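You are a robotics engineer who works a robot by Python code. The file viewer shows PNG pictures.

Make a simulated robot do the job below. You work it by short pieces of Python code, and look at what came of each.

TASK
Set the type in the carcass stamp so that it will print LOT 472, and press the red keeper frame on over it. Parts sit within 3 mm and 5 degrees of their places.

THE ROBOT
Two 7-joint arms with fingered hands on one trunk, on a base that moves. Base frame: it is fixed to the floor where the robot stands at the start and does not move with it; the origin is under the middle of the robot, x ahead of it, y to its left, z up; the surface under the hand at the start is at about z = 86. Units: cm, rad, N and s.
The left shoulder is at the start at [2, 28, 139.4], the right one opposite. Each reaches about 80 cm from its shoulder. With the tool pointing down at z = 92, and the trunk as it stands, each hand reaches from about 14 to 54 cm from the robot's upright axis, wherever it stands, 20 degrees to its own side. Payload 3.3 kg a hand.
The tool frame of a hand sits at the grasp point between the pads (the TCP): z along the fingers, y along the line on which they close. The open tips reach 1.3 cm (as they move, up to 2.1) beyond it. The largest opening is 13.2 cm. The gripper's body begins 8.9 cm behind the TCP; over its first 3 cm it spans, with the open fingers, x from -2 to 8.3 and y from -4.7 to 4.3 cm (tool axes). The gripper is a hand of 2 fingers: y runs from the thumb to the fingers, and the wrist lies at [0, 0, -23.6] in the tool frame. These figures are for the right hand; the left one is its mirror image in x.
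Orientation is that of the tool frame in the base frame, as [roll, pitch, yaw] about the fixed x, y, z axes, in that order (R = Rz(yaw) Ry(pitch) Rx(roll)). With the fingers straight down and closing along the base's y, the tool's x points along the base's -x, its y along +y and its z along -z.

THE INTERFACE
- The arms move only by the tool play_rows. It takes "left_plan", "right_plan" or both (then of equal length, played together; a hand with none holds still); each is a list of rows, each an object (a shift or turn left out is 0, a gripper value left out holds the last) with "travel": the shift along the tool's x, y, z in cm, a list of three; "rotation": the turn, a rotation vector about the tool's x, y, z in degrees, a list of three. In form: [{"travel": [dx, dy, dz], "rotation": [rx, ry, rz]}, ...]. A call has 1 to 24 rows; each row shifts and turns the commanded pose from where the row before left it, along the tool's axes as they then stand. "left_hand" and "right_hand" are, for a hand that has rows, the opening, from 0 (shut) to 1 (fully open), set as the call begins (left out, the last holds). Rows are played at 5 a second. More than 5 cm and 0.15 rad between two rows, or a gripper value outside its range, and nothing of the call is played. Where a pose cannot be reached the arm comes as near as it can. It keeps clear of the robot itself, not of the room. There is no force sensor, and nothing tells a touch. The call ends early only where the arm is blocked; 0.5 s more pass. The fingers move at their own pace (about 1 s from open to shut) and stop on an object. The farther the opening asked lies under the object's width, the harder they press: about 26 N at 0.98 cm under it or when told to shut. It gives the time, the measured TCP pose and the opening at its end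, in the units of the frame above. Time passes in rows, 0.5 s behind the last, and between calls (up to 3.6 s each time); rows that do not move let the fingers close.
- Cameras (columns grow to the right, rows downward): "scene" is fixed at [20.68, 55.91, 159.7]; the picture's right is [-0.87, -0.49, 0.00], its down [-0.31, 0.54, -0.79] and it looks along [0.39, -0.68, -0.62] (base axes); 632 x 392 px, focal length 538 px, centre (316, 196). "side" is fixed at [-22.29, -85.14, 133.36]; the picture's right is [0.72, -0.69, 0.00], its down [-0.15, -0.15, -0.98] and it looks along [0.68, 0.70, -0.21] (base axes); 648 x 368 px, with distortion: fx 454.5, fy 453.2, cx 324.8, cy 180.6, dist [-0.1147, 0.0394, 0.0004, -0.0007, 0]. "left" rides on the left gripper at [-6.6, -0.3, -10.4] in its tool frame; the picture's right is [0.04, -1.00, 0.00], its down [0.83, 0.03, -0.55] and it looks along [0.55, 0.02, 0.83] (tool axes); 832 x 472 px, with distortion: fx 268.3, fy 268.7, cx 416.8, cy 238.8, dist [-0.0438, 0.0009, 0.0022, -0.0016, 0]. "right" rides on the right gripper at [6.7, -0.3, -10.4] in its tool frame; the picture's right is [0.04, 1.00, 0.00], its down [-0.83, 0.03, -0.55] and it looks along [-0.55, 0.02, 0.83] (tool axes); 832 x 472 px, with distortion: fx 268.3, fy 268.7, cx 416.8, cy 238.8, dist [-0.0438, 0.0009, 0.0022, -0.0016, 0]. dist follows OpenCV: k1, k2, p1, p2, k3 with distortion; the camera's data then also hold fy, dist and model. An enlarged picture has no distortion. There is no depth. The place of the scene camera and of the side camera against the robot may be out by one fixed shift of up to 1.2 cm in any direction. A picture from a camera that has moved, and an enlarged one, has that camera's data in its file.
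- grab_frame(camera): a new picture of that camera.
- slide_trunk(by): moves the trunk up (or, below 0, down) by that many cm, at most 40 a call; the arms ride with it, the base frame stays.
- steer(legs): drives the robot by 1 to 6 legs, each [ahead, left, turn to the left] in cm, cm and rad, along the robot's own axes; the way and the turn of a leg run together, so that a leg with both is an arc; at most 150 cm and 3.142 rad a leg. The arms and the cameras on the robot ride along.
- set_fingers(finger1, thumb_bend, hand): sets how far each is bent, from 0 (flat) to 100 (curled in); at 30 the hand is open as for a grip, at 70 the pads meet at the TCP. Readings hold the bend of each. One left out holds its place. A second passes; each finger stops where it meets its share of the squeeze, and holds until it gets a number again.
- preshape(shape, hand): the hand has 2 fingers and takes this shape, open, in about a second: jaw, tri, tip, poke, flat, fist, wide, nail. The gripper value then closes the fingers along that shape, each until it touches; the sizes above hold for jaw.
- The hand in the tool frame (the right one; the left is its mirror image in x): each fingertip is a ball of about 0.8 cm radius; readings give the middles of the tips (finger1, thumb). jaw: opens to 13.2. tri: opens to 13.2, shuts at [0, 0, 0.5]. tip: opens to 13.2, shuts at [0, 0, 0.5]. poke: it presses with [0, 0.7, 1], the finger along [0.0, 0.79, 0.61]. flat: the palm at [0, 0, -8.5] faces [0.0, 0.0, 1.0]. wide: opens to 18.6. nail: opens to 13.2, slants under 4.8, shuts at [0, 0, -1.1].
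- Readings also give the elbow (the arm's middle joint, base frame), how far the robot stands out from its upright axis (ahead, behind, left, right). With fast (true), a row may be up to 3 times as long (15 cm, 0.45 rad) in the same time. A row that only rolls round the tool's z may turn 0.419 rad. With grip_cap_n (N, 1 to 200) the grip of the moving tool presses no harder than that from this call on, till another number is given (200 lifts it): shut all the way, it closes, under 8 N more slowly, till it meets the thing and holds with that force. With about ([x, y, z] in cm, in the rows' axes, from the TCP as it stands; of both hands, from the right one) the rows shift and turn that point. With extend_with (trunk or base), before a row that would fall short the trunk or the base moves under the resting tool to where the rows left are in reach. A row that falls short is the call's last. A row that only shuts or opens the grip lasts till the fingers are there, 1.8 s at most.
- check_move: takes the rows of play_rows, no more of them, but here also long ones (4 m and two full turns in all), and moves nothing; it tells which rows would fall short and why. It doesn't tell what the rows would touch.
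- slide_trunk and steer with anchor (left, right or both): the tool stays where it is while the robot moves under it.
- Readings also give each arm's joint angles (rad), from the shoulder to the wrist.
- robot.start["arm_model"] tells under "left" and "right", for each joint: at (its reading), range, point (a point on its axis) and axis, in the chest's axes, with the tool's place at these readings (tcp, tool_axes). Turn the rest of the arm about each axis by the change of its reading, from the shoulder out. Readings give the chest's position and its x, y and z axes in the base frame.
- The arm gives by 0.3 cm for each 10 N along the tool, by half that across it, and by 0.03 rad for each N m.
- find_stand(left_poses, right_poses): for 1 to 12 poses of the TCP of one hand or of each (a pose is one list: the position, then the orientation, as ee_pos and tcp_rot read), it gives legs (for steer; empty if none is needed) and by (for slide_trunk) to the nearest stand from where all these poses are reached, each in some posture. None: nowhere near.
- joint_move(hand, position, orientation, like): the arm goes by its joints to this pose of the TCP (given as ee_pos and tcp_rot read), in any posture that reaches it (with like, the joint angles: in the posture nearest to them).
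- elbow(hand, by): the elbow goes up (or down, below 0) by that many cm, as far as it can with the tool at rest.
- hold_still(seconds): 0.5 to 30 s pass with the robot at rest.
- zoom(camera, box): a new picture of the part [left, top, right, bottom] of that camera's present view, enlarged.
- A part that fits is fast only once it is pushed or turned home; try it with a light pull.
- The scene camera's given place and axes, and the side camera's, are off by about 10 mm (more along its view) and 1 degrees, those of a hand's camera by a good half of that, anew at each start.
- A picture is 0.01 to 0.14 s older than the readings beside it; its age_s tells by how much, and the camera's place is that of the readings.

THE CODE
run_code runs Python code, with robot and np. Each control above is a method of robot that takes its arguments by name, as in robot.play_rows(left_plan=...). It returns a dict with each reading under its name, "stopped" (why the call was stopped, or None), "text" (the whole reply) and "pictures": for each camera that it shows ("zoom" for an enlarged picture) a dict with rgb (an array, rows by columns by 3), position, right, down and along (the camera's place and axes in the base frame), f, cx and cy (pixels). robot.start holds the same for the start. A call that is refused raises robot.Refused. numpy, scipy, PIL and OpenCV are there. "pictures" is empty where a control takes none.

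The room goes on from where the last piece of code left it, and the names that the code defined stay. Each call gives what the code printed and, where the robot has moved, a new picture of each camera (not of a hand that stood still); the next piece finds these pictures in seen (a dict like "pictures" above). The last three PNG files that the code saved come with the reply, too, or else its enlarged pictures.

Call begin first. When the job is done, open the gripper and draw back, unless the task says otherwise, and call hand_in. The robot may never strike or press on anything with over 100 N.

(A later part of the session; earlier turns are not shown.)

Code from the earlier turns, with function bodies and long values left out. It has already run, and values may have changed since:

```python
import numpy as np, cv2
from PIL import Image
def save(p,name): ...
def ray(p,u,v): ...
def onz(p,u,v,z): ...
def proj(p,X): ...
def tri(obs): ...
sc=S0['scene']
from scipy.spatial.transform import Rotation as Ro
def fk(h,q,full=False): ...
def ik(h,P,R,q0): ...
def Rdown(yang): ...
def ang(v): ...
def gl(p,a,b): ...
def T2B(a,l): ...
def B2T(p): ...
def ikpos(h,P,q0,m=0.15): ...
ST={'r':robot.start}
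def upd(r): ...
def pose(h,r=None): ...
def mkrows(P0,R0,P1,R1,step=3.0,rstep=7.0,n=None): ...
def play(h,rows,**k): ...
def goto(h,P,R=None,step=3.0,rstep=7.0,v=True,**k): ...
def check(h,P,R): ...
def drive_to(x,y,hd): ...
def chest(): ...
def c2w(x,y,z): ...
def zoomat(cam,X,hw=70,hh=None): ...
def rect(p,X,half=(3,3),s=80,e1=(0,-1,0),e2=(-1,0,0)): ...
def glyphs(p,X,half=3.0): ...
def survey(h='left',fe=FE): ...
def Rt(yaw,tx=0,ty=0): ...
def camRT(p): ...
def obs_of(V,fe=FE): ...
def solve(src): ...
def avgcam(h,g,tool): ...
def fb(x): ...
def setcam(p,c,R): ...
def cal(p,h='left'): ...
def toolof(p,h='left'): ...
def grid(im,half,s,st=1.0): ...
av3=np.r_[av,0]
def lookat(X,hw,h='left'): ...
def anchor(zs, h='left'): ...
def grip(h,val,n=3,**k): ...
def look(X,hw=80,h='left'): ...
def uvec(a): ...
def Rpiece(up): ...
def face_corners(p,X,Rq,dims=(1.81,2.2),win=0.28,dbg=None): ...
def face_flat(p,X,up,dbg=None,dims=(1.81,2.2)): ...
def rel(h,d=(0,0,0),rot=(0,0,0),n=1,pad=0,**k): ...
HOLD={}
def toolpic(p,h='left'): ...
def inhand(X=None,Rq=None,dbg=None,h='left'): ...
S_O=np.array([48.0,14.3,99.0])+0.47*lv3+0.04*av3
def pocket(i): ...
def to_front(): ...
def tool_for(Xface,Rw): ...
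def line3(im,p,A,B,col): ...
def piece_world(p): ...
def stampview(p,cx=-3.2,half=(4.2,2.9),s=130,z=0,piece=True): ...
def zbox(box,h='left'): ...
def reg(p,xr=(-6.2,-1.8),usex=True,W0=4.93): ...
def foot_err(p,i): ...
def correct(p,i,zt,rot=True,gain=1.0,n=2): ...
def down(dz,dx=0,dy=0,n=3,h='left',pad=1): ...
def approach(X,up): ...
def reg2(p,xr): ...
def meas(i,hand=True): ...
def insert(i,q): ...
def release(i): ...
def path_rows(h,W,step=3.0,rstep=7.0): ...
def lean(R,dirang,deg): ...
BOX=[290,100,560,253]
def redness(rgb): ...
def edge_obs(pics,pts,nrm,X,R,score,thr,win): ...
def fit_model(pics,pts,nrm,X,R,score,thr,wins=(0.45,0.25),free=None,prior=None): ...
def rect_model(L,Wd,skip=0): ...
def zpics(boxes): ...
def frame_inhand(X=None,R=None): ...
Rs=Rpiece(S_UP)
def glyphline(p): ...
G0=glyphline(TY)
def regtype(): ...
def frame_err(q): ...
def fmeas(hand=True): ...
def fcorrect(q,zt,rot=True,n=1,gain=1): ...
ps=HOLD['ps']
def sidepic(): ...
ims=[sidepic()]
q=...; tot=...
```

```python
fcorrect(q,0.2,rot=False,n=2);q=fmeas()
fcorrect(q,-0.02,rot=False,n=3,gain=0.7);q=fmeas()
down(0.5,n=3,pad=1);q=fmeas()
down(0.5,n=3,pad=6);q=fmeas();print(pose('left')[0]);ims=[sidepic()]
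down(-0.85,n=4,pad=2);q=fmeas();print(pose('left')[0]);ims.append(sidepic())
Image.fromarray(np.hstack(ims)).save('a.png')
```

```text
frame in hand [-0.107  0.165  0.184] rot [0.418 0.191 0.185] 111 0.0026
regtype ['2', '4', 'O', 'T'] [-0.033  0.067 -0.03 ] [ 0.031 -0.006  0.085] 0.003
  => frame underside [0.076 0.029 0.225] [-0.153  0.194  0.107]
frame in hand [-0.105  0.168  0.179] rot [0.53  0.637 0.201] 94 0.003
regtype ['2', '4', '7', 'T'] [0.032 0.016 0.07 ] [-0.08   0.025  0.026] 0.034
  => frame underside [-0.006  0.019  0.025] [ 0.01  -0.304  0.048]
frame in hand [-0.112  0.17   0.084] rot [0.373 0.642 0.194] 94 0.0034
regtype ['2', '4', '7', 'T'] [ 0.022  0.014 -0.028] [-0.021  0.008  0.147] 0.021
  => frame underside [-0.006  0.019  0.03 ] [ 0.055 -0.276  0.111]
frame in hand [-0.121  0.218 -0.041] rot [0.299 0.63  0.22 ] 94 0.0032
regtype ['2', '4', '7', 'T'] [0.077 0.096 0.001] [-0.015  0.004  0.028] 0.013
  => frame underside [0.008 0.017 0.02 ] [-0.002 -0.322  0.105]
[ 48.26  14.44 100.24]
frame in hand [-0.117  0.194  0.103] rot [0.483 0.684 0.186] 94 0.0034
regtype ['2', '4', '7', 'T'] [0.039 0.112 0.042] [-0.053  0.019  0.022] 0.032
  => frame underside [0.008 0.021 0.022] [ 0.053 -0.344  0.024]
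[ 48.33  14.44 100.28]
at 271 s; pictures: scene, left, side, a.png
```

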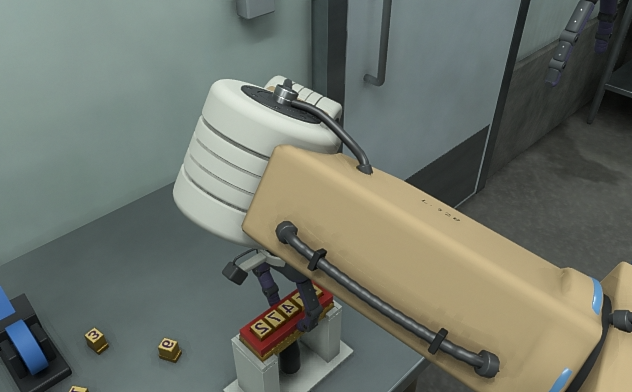

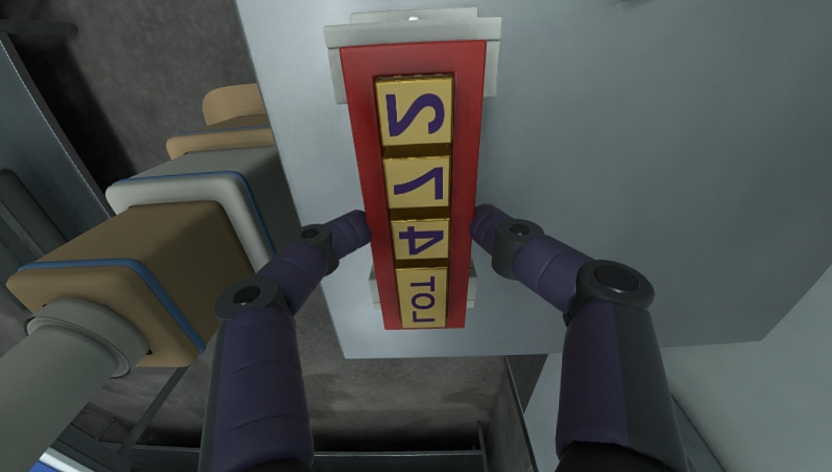

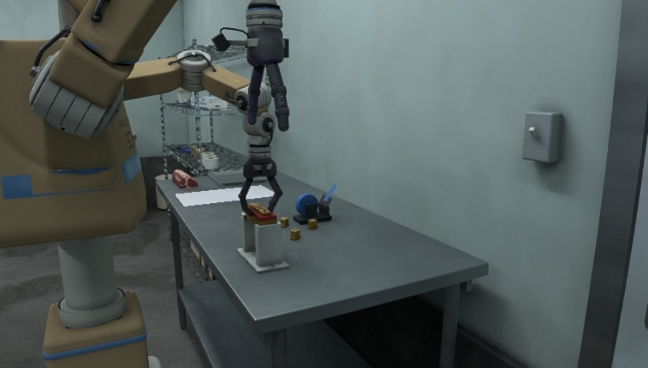

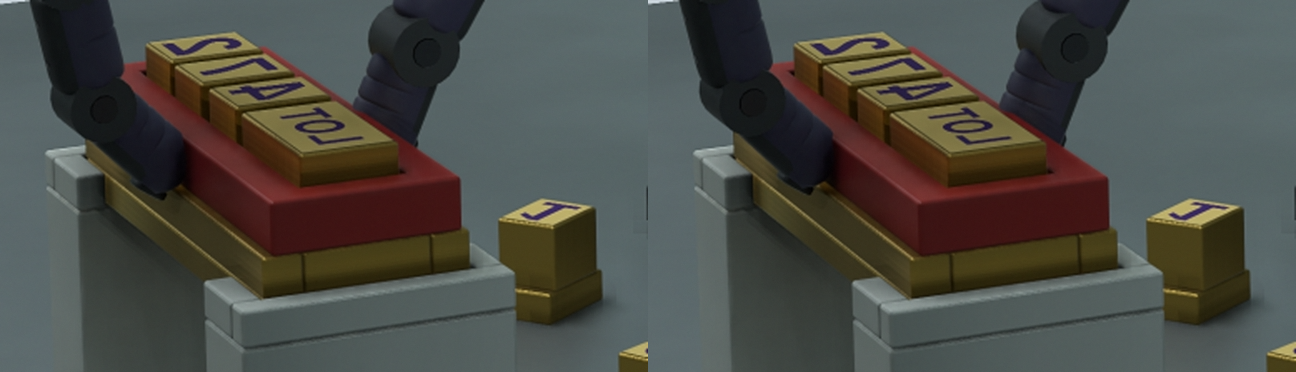

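```python
import io,contextlib
def quiet(f,*a,**k):
    with contextlib.redirect_stdout(io.StringIO()): return f(*a,**k)
tot=0
for i in range(9):
    dz=0.12 if HOLD['X'][2]<0.15 else 0.05
    down(-dz,n=1,pad=2);tot+=dz;q=quiet(fmeas);e,rv=frame_err(q)
    print('up %.2f  in-hand z %.3f  underside'%(tot,HOLD['X'][2]),e,'tilt %.2f'%np.degrees(Ro.from_matrix(HOLD['R']@np.diag([1.,-1,-1])).as_rotvec()[1]))
    if HOLD['X'][2]>0.203 or e[2]>0.11: break
Image.fromarray(sidepic()).save('a.png')
```

```text
up 0.12  in-hand z 0.130  underside [0.021 0.026 0.027] tilt 0.67
up 0.24  in-hand z 0.153  underside [-0.011 -0.027  0.051] tilt 0.47
up 0.29  in-hand z 0.152  underside [ 0.052 -0.028  0.143] tilt 0.48
at 273 s; pictures: scene, side, a.png
```

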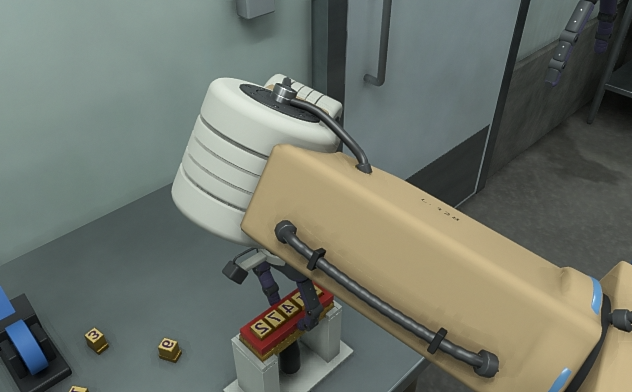

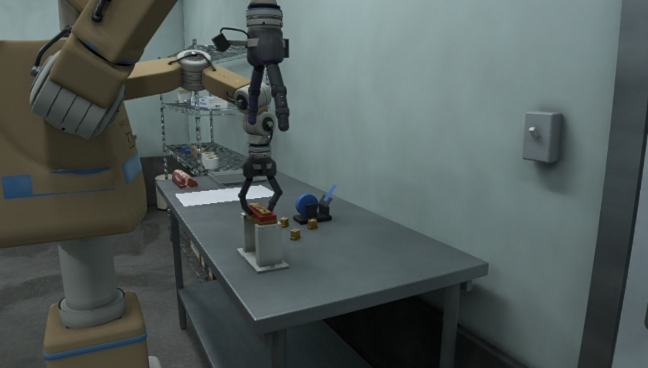

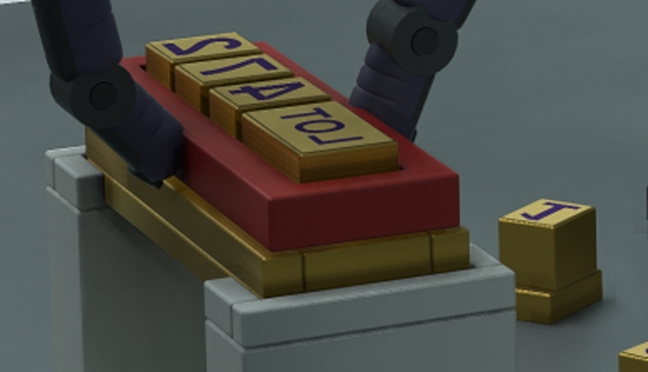

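```python
def show(tag):
    global q
    q=quiet(fmeas);e,rv=frame_err(q)
    print('%s in-hand'%tag,HOLD['X'],'underside',e,'rot',np.degrees(rv),'tcp',pose('left')[0]);return e,rv
for zt in [0.8,1.6,2.8]:
    fcorrect(q,zt,rot=False,n=3,gain=0.6);show('lift')
upd(robot.hold_still(seconds=2))
show('held')
ps=HOLD['ps'];save(ps[0],'a.png');save(ps[1],'b.png');Image.fromarray(sidepic()).save('c.png')
```

```text
lift in-hand [-0.103  0.178  0.156] underside [ 0.029 -0.035  0.773] rot [-0.068 -0.094  0.118] tcp [ 48.23  14.52 101.12]
lift in-hand [-0.102  0.179  0.156] underside [0.005 0.043 1.55 ] rot [-0.125 -0.07   0.198] tcp [ 48.36  14.66 101.85]
lift in-hand [-0.102  0.179  0.159] underside [ 0.079 -0.063  2.781] rot [-0.098 -0.235  0.24 ] tcp [ 48.16  14.63 103.11]
held in-hand [-0.102  0.179  0.158] underside [ 0.072 -0.054  2.779] rot [-0.105 -0.118  0.236] tcp [ 48.17  14.63 103.1 ]
at 277 s; pictures: scene, left, side, a.png, b.png, c.png
```

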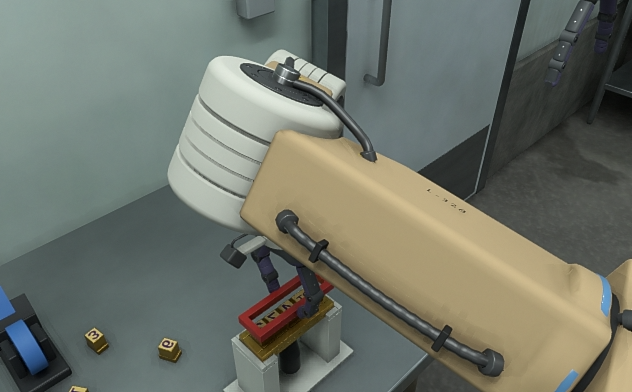

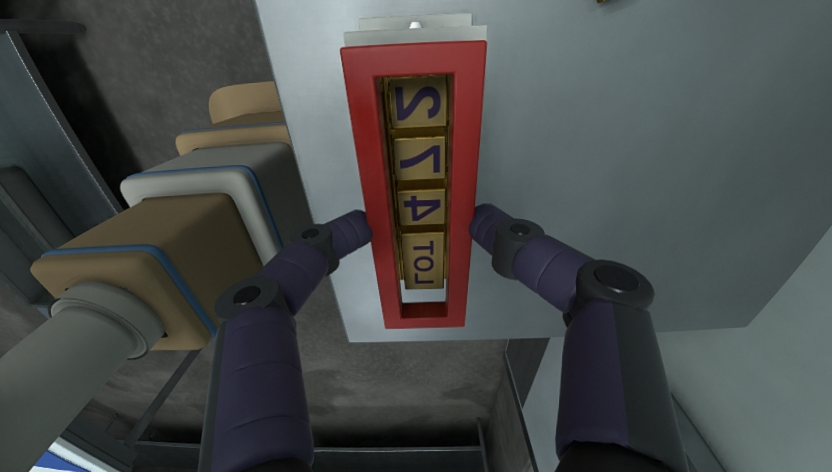

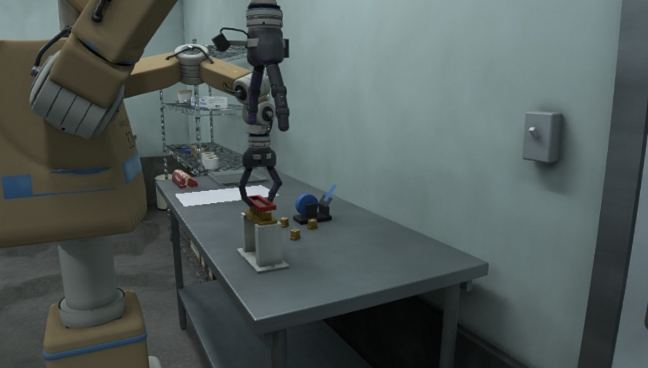

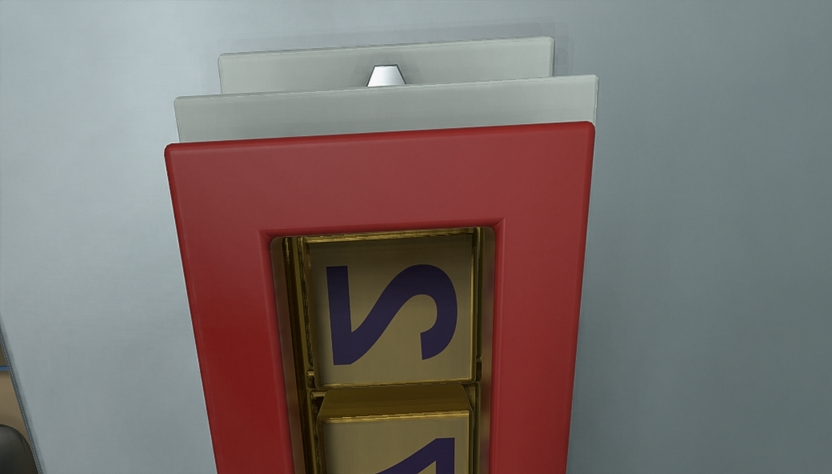

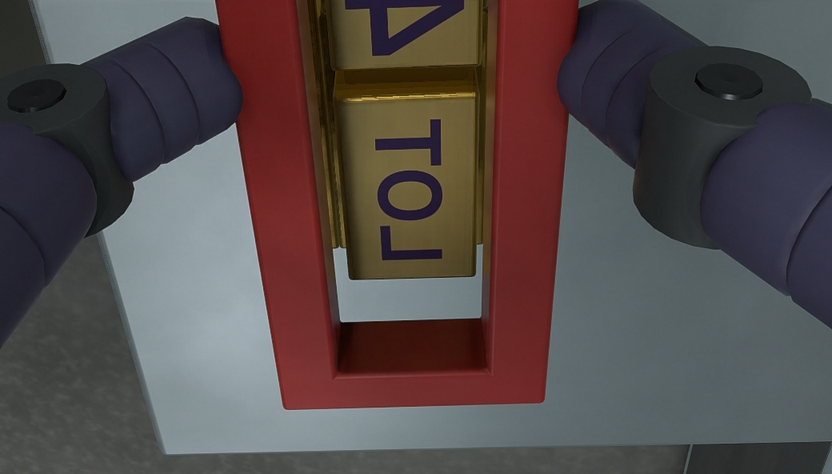

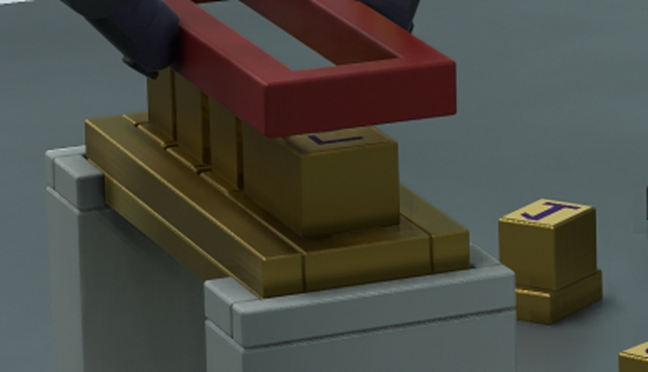

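```python
ok=False
for it in range(7):
    e,rv=frame_err(q)
    if it>0 and abs(e[0])<0.05 and abs(e[1])<0.03 and abs(rv[2])<0.004: ok=True;break
    fcorrect(q,2.3,rot=abs(rv[2])>0.003);show('align')
R0=HOLD['R'].copy();X0=HOLD['X'].copy()
if ok:
  for zt in [1.8,1.3,0.8,0.5,0.22]:
    fcorrect(q,zt,rot=False,n=3,gain=0.6);e,rv=show('down')
    tilt=np.degrees(np.linalg.norm(Ro.from_matrix(HOLD['R']@R0.T).as_rotvec()))
    if e[2]>zt+0.2 or tilt>1.2 or abs(HOLD['X'][2]-X0[2])>0.1: print('CHECK',tilt);ok=False;break
if ok:
    fcorrect(q,0.0,rot=False,n=3,gain=0.6);show('contact')
    down(0.4,n=3,pad=2);show('press .4')
    down(0.45,n=3,pad=4);show('press .85')
    down(-0.65,n=3,pad=2);show('press .2')
```

```text
align in-hand [-0.102  0.179  0.157] underside [-0.009  0.096  2.394] rot [-0.254  0.064 -0.266] tcp [ 48.43  14.6  102.82]
align in-hand [-0.102  0.179  0.16 ] underside [ 0.007 -0.046  2.307] rot [0.159 0.311 0.185] tcp [ 48.29  14.53 102.64]
align in-hand [-0.102  0.179  0.16 ] underside [-0.059 -0.04   2.308] rot [ 0.047 -0.403  0.21 ] tcp [ 48.18  14.61 102.66]
align in-hand [-0.102  0.179  0.158] underside [0.05  0.06  2.292] rot [ 0.049  0.381 -0.283] tcp [ 48.31  14.52 102.62]
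align in-hand [-0.102  0.179  0.159] underside [-0.06  -0.1    2.236] rot [ 0.01  -0.329  0.226] tcp [ 48.22  14.64 102.57]
align in-hand [-0.103  0.179  0.159] underside [0.099 0.035 2.273] rot [-0.084  0.121 -0.114] tcp [ 48.43  14.44 102.72]
align in-hand [-0.102  0.179  0.159] underside [-0.065 -0.023  2.348] rot [-0.074 -0.048 -0.121] tcp [ 48.18  14.63 102.7 ]
at 282 s; pictures: scene, left, side, 664_zoom.png, 665_zoom.png, 666_zoom.png
```

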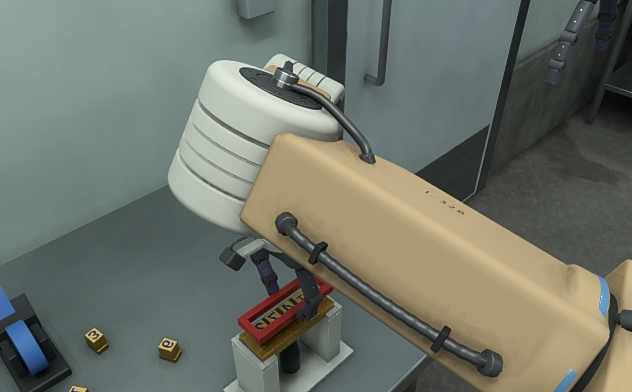

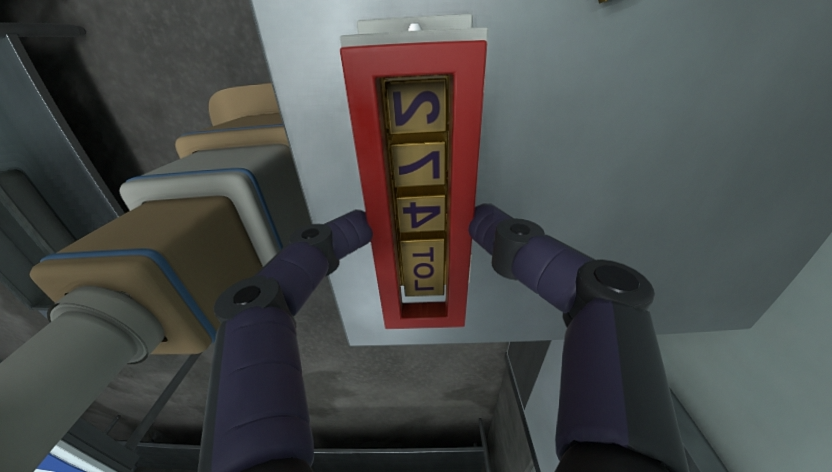

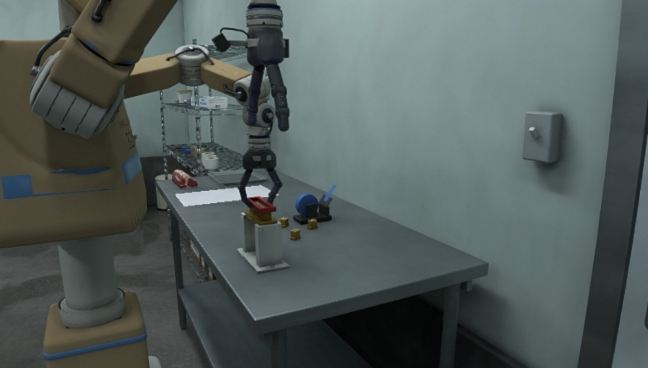

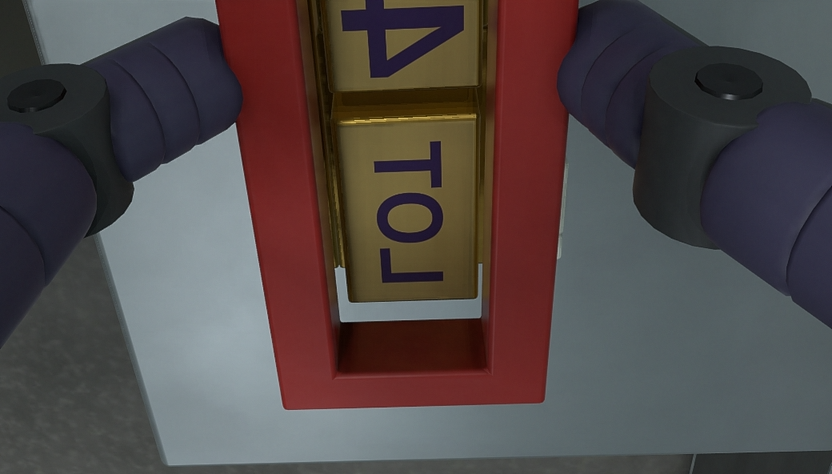

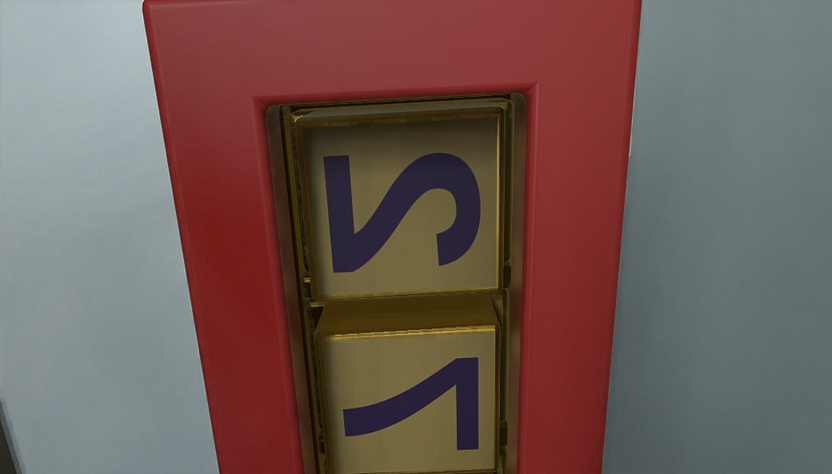

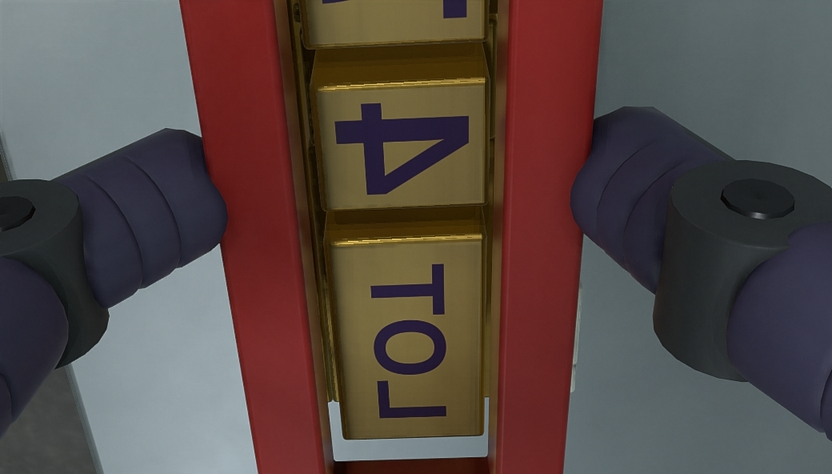

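```python
ok=True;R0=HOLD['R'].copy();X0=HOLD['X'].copy()
for zt in [1.8,1.3,0.8,0.5,0.22]:
    fcorrect(q,zt,rot=False,n=3,gain=0.4);e,rv=show('down')
    tilt=np.degrees(np.linalg.norm(Ro.from_matrix(HOLD['R']@R0.T).as_rotvec()))
    if e[2]>zt+0.2 or tilt>1.2 or abs(HOLD['X'][2]-X0[2])>0.1: print('CHECK',tilt);ok=False;break
if ok:
    fcorrect(q,0.0,rot=False,n=3,gain=0.4);show('contact')
    down(0.4,n=3,pad=2);show('press .4')
    down(0.45,n=3,pad=4);show('press .85')
    down(-0.65,n=3,pad=2);show('press .2')
Image.fromarray(sidepic()).save('a.png')
```

```text
down in-hand [-0.102  0.179  0.158] underside [0.    0.024 1.801] rot [-0.094  0.047 -0.117] tcp [ 48.29  14.6  102.1 ]
down in-hand [-0.102  0.179  0.156] underside [-0.038  0.018  1.337] rot [-0.13   0.056 -0.149] tcp [ 48.34  14.63 101.68]
down in-hand [-0.103  0.179  0.156] underside [ 0.02  -0.017  0.767] rot [-0.071  0.061 -0.251] tcp [ 48.29  14.58 101.22]
down in-hand [-0.102  0.179  0.156] underside [-0.026  0.002  0.453] rot [-0.198 -0.036 -0.134] tcp [ 48.38  14.51 100.69]
down in-hand [-0.106  0.182  0.155] underside [0.002 0.063 0.275] rot [-0.067 -0.16  -0.081] tcp [ 48.31  14.5  100.53]
contact in-hand [-0.103  0.179  0.155] underside [-0.072 -0.031  0.06 ] rot [-0.107 -0.143 -0.109] tcp [ 48.1   14.79 100.39]
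press .4 in-hand [-0.109  0.183  0.083] underside [-0.031  0.016  0.059] rot [ 0.03  -0.332 -0.127] tcp [ 48.29  14.59 100.34]
press .85 in-hand [-0.116  0.21  -0.005] underside [-0.031  0.013  0.06 ] rot [ 0.014 -0.251 -0.135] tcp [ 48.35  14.58 100.18]
press .2 in-hand [-0.104  0.179  0.122] underside [-0.028  0.017  0.052] rot [ 0.119 -0.34  -0.092] tcp [ 48.27  14.61 100.22]
at 292 s; pictures: scene, left, side, a.png
```

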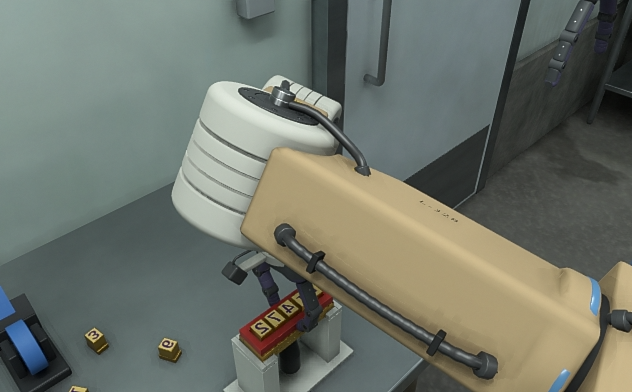

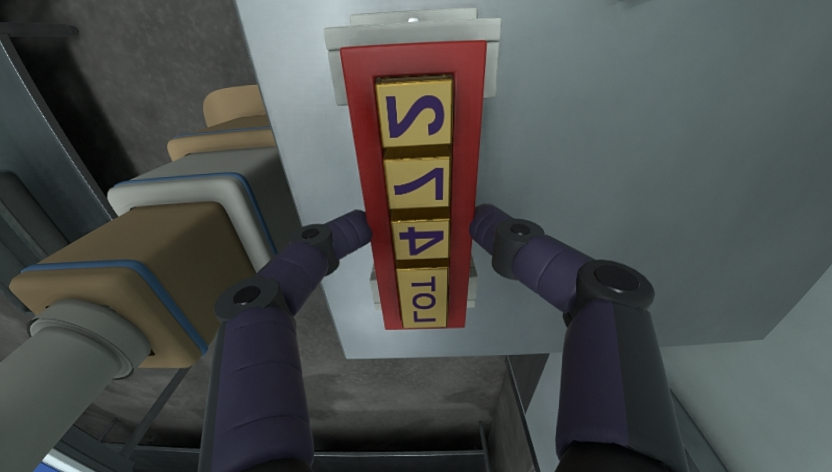

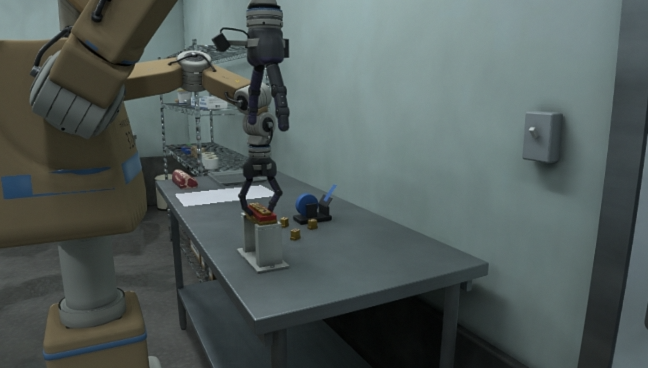

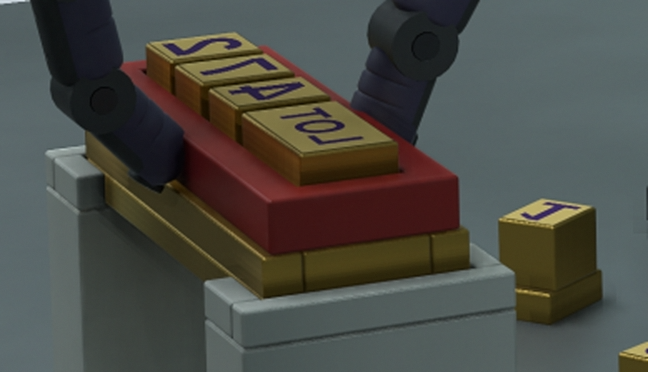

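```python
tot=-0.2
for i in range(8):
    dz=0.1 if HOLD['X'][2]<0.14 else 0.06
    down(-dz,n=1,pad=2);tot+=dz;e,rv=show('up %.2f'%tot)
    if HOLD['X'][2]>0.178 or e[2]>0.14: break
Image.fromarray(sidepic()).save('a.png')
```

```text
up -0.10 in-hand [-0.099  0.162  0.134] underside [-0.027  0.017  0.052] rot [ 0.126 -0.345 -0.135] tcp [ 48.26  14.62 100.23]
up 0.00 in-hand [-0.106  0.164  0.156] underside [-0.031  0.022  0.053] rot [ 0.123 -0.291 -0.097] tcp [ 48.26  14.61 100.25]
up 0.06 in-hand [-0.108  0.169  0.157] underside [-0.029  0.016  0.053] rot [ 0.141 -0.339 -0.159] tcp [ 48.26  14.6  100.25]
up 0.12 in-hand [-0.098  0.154  0.192] underside [-0.038  0.019  0.087] rot [ 0.106 -0.454 -0.206] tcp [ 48.18  14.68 100.35]
at 295 s; pictures: scene, side, a.png
```

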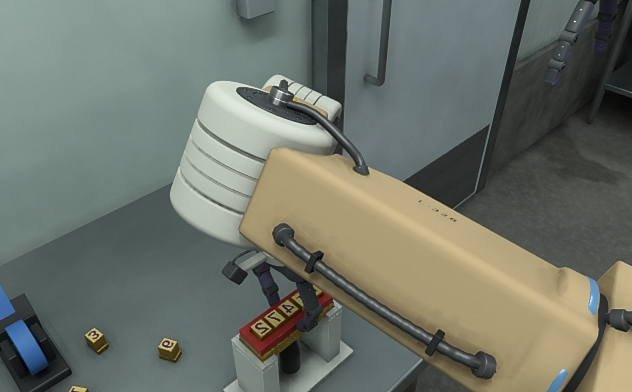

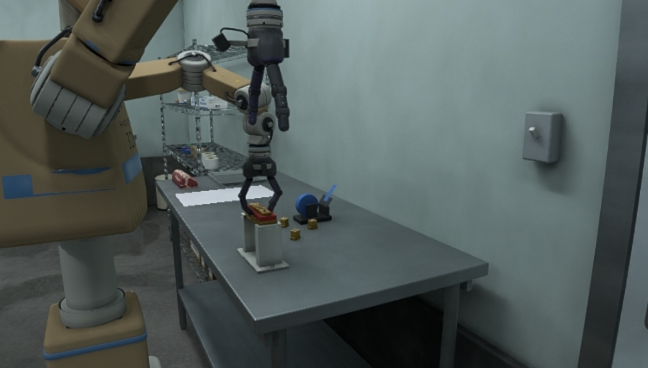

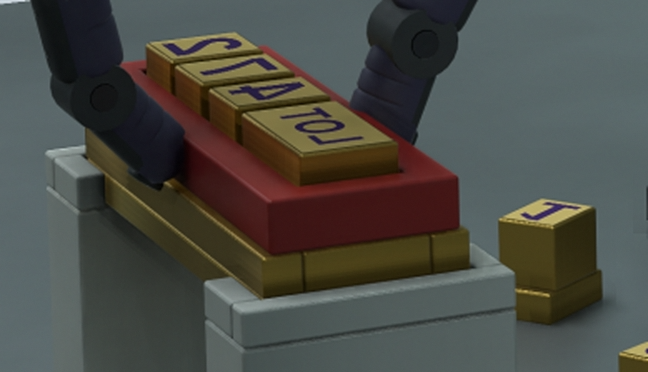

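```python
down(0.2,n=2,pad=2);show('unloaded')
A=sidepic();sA=robot.zoom(camera='scene',box=[235,300,335,362])['pictures']['zoom']['rgb']
grip('left',0.40,n=4);grip('left',0.55,n=3)
show('released')
down(-6,n=5)
B=sidepic();sB=robot.zoom(camera='scene',box=[235,300,335,362])['pictures']['zoom']['rgb']
Image.fromarray(np.hstack([A,B])).save('a.png');Image.fromarray(np.hstack([sA,sB])).save('b.png')
def shift(a,b,box):
    x0,y0,x1,y1=box;a=redness(a)[y0:y1,x0:x1];b=redness(b)[y0:y1,x0:x1]
    w=np.eye(2,3,dtype=np.float32);cv2.findTransformECC(a,b,w,cv2.MOTION_TRANSLATION,(3,100,1e-6),None,5);return w[:,2]
print('frame shift px',shift(A,B,(240,160,480,262)),shift(sA,sB,(10,230,200,390)))
```

```text
unloaded in-hand [-0.097  0.151  0.159] underside [-0.028  0.017  0.052] rot [ 0.105 -0.36  -0.131] tcp [ 48.18  14.68 100.32]
gap 5.36 [[-0.03, 3.45, 0.53], [-0.01, -3.47, 0.51]] [54.0, 54.0]
gap 7.21 [[-0.1, 4.33, 0.51], [0.0, -4.48, 0.47]] [48.0, 48.0]
released in-hand [-0.085  0.082  0.085] underside [-0.027  0.014  0.051] rot [ 0.078 -0.337 -0.071] tcp [ 48.17  14.69 100.22]
frame shift px [0.006 0.083] [-0.029 -0.055]
at 300 s; pictures: scene, left, side, a.png, b.png
```

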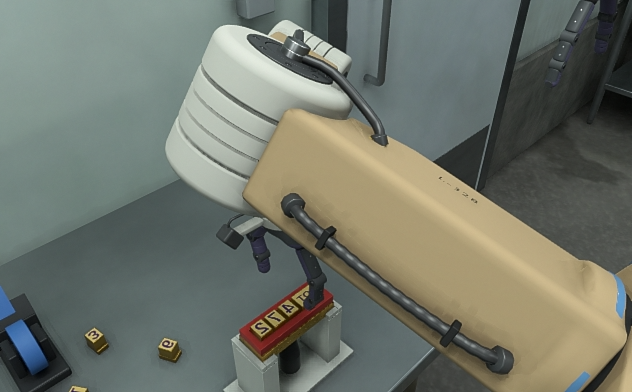

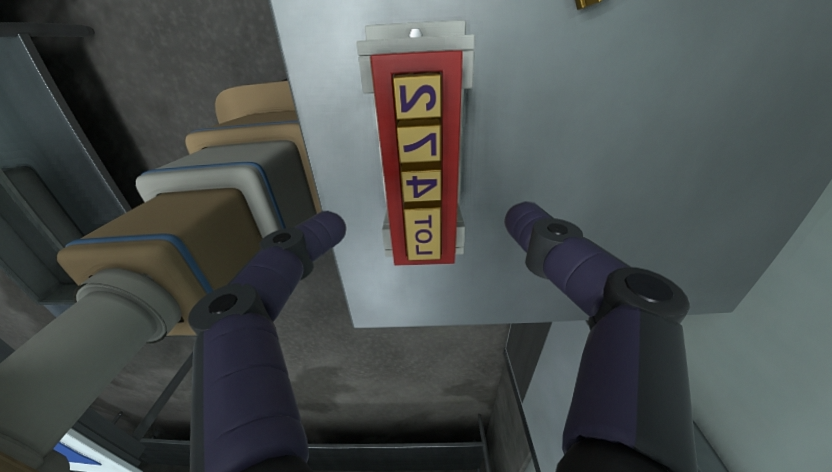

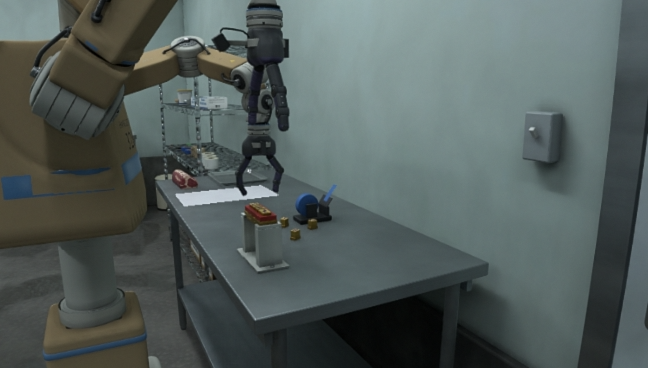

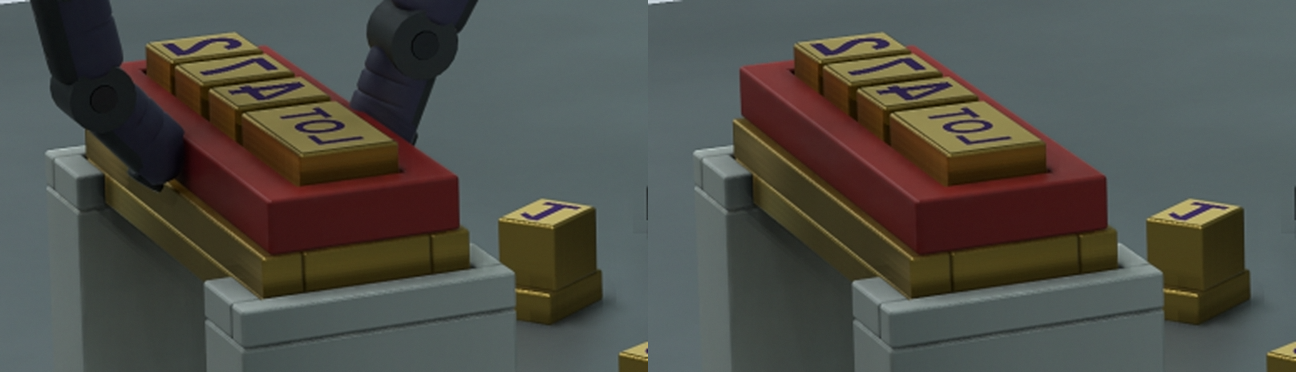

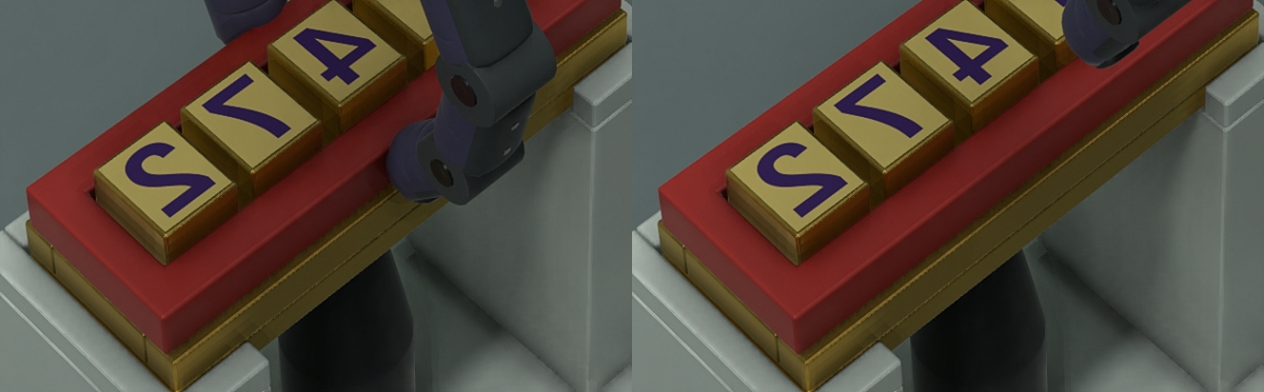

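```python
goto('left',S_O+[0,0,11]+4*av3,Rt(254))
p=look(S_O+[0,0,1],130);im,raw=stampview(p,0,(7.5,3.2),75,z=2,piece=False)
Image.fromarray(np.vstack([raw,raw[:,::-1]])).save('a.png')
print({k:((v[0]-G0[k][0])@Rs) for k,v in glyphline(p).items()})
P,R=pose('left');goto('left',P+[0,0,5],R)
goto('left',c2w(36,14,120),Rt(164))
grip('left',1.0,n=5)
upd(robot.slide_trunk(by=6))
upd(robot.steer(legs=[[-10,0,0]]))
upd(robot.hold_still(seconds=3))
g=robot.grab_frame(camera='scene')['pictures']['scene']
Image.fromarray(np.hstack([sc['rgb'],g['rgb']])).save('b.png')
save(zoomat('scene',S_O+[0,0,-1],70),'c.png');print(pose('left')[0],pose('right')[0])
```

```text
left at [ 51.97  13.7  110.02] err [-0.043  0.062  0.02 ] rot err [ 0.159  0.014 -0.1  ] gap 7.21 q [ 1.981  0.183 -2.117  1.18  -1.29   0.541  0.958]
{'4': array([ 0.006, -0.02 ,  0.   ]), '2': array([0.019, 0.008, 0.   ]), '7': array([-0.004,  0.029,  0.   ]), 'O': array([ 0.013, -0.003,  0.   ]), 'T': array([ 0.012, -0.   ,  0.   ]), 'L': array([0.018, 0.002, 0.   ])}
left at [ 52.01  13.72 115.24] err [0.04 0.02 0.22] rot err [0. 0. 0.] gap 7.21 q [ 2.105  0.141 -2.187  1.145 -1.316  0.689  0.922]
left at [ 38.85  11.13 119.81] err [ 0.084  0.089 -0.19 ] rot err [-0.057 -0.198  0.06 ] gap 7.21 q [ 2.416  0.216 -2.068  1.813 -1.087  0.719 -0.003]
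gap 13.17 [[-0.02, 7.39, 0.54], [-0.04, -7.53, 0.49]] [30.0, 30.0]
[ 29.25  13.71 125.87] [ 14.42 -19.75 133.94]
at 316 s; pictures: scene, right, left, side, a.png, b.png, c.png
```

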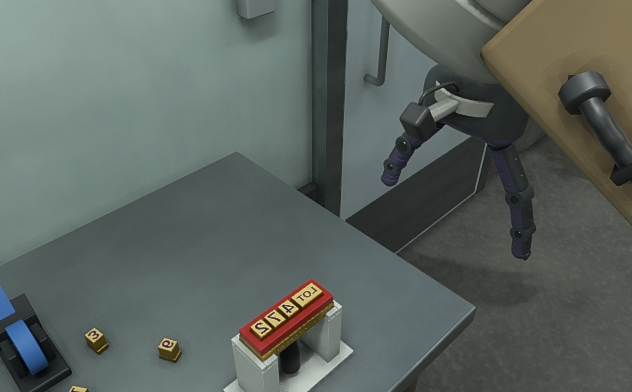

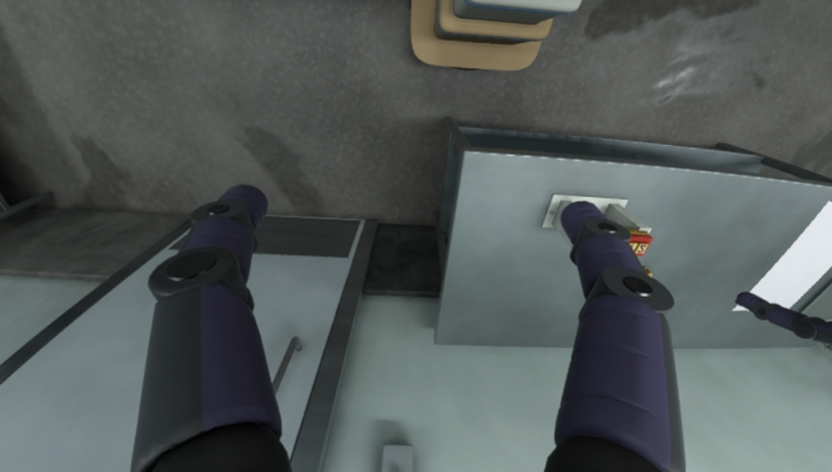

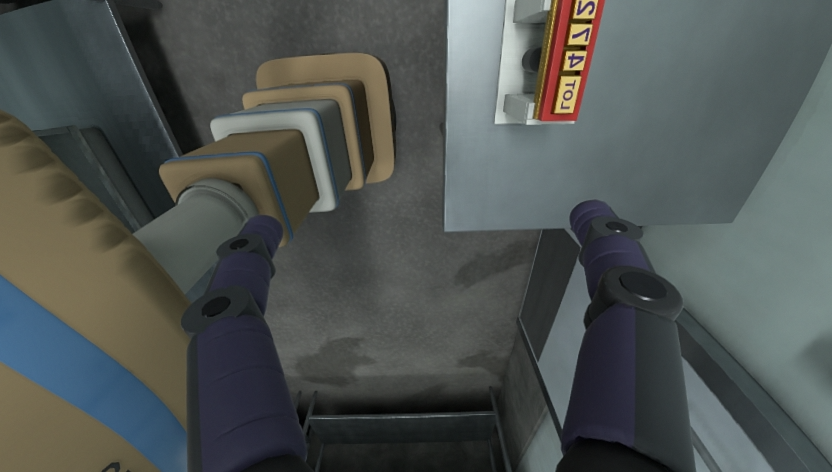

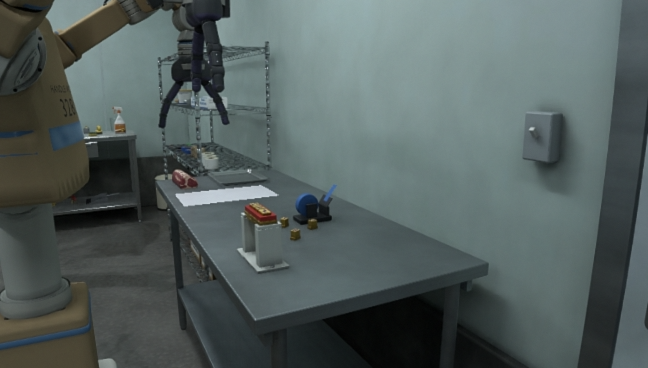

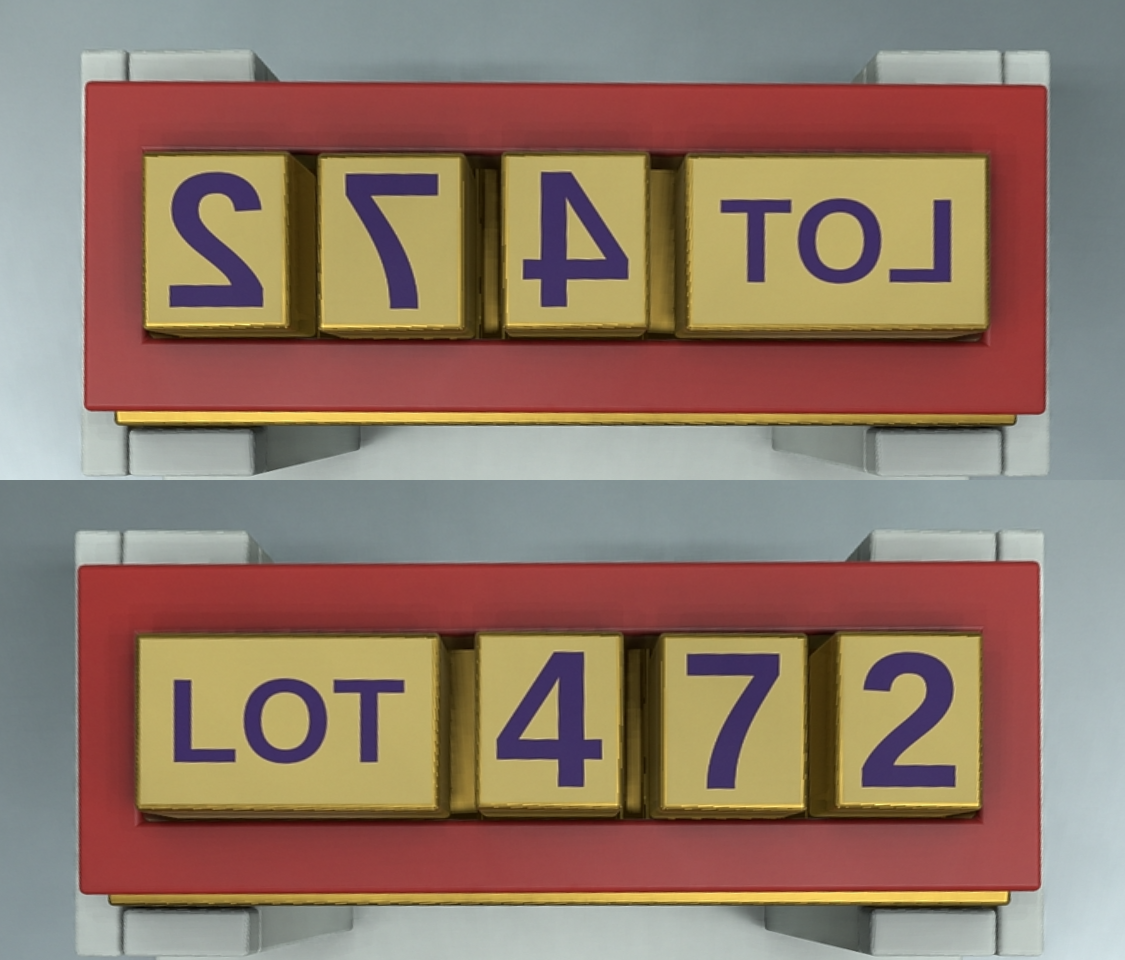

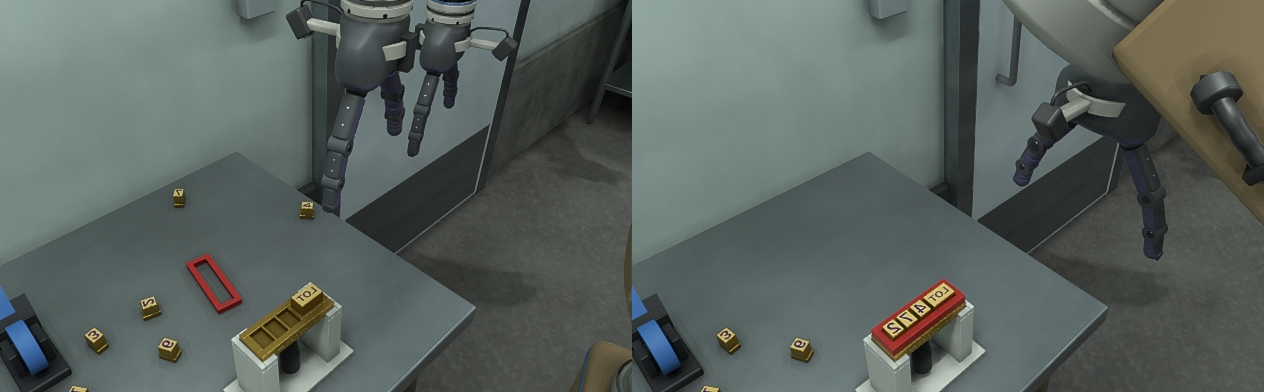

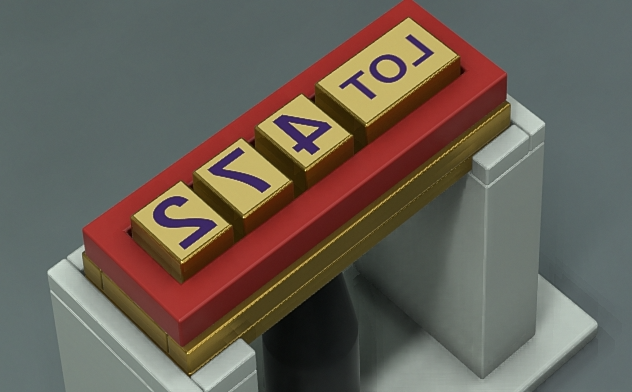

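Request:
hand_in()

```text
Handed in.
```

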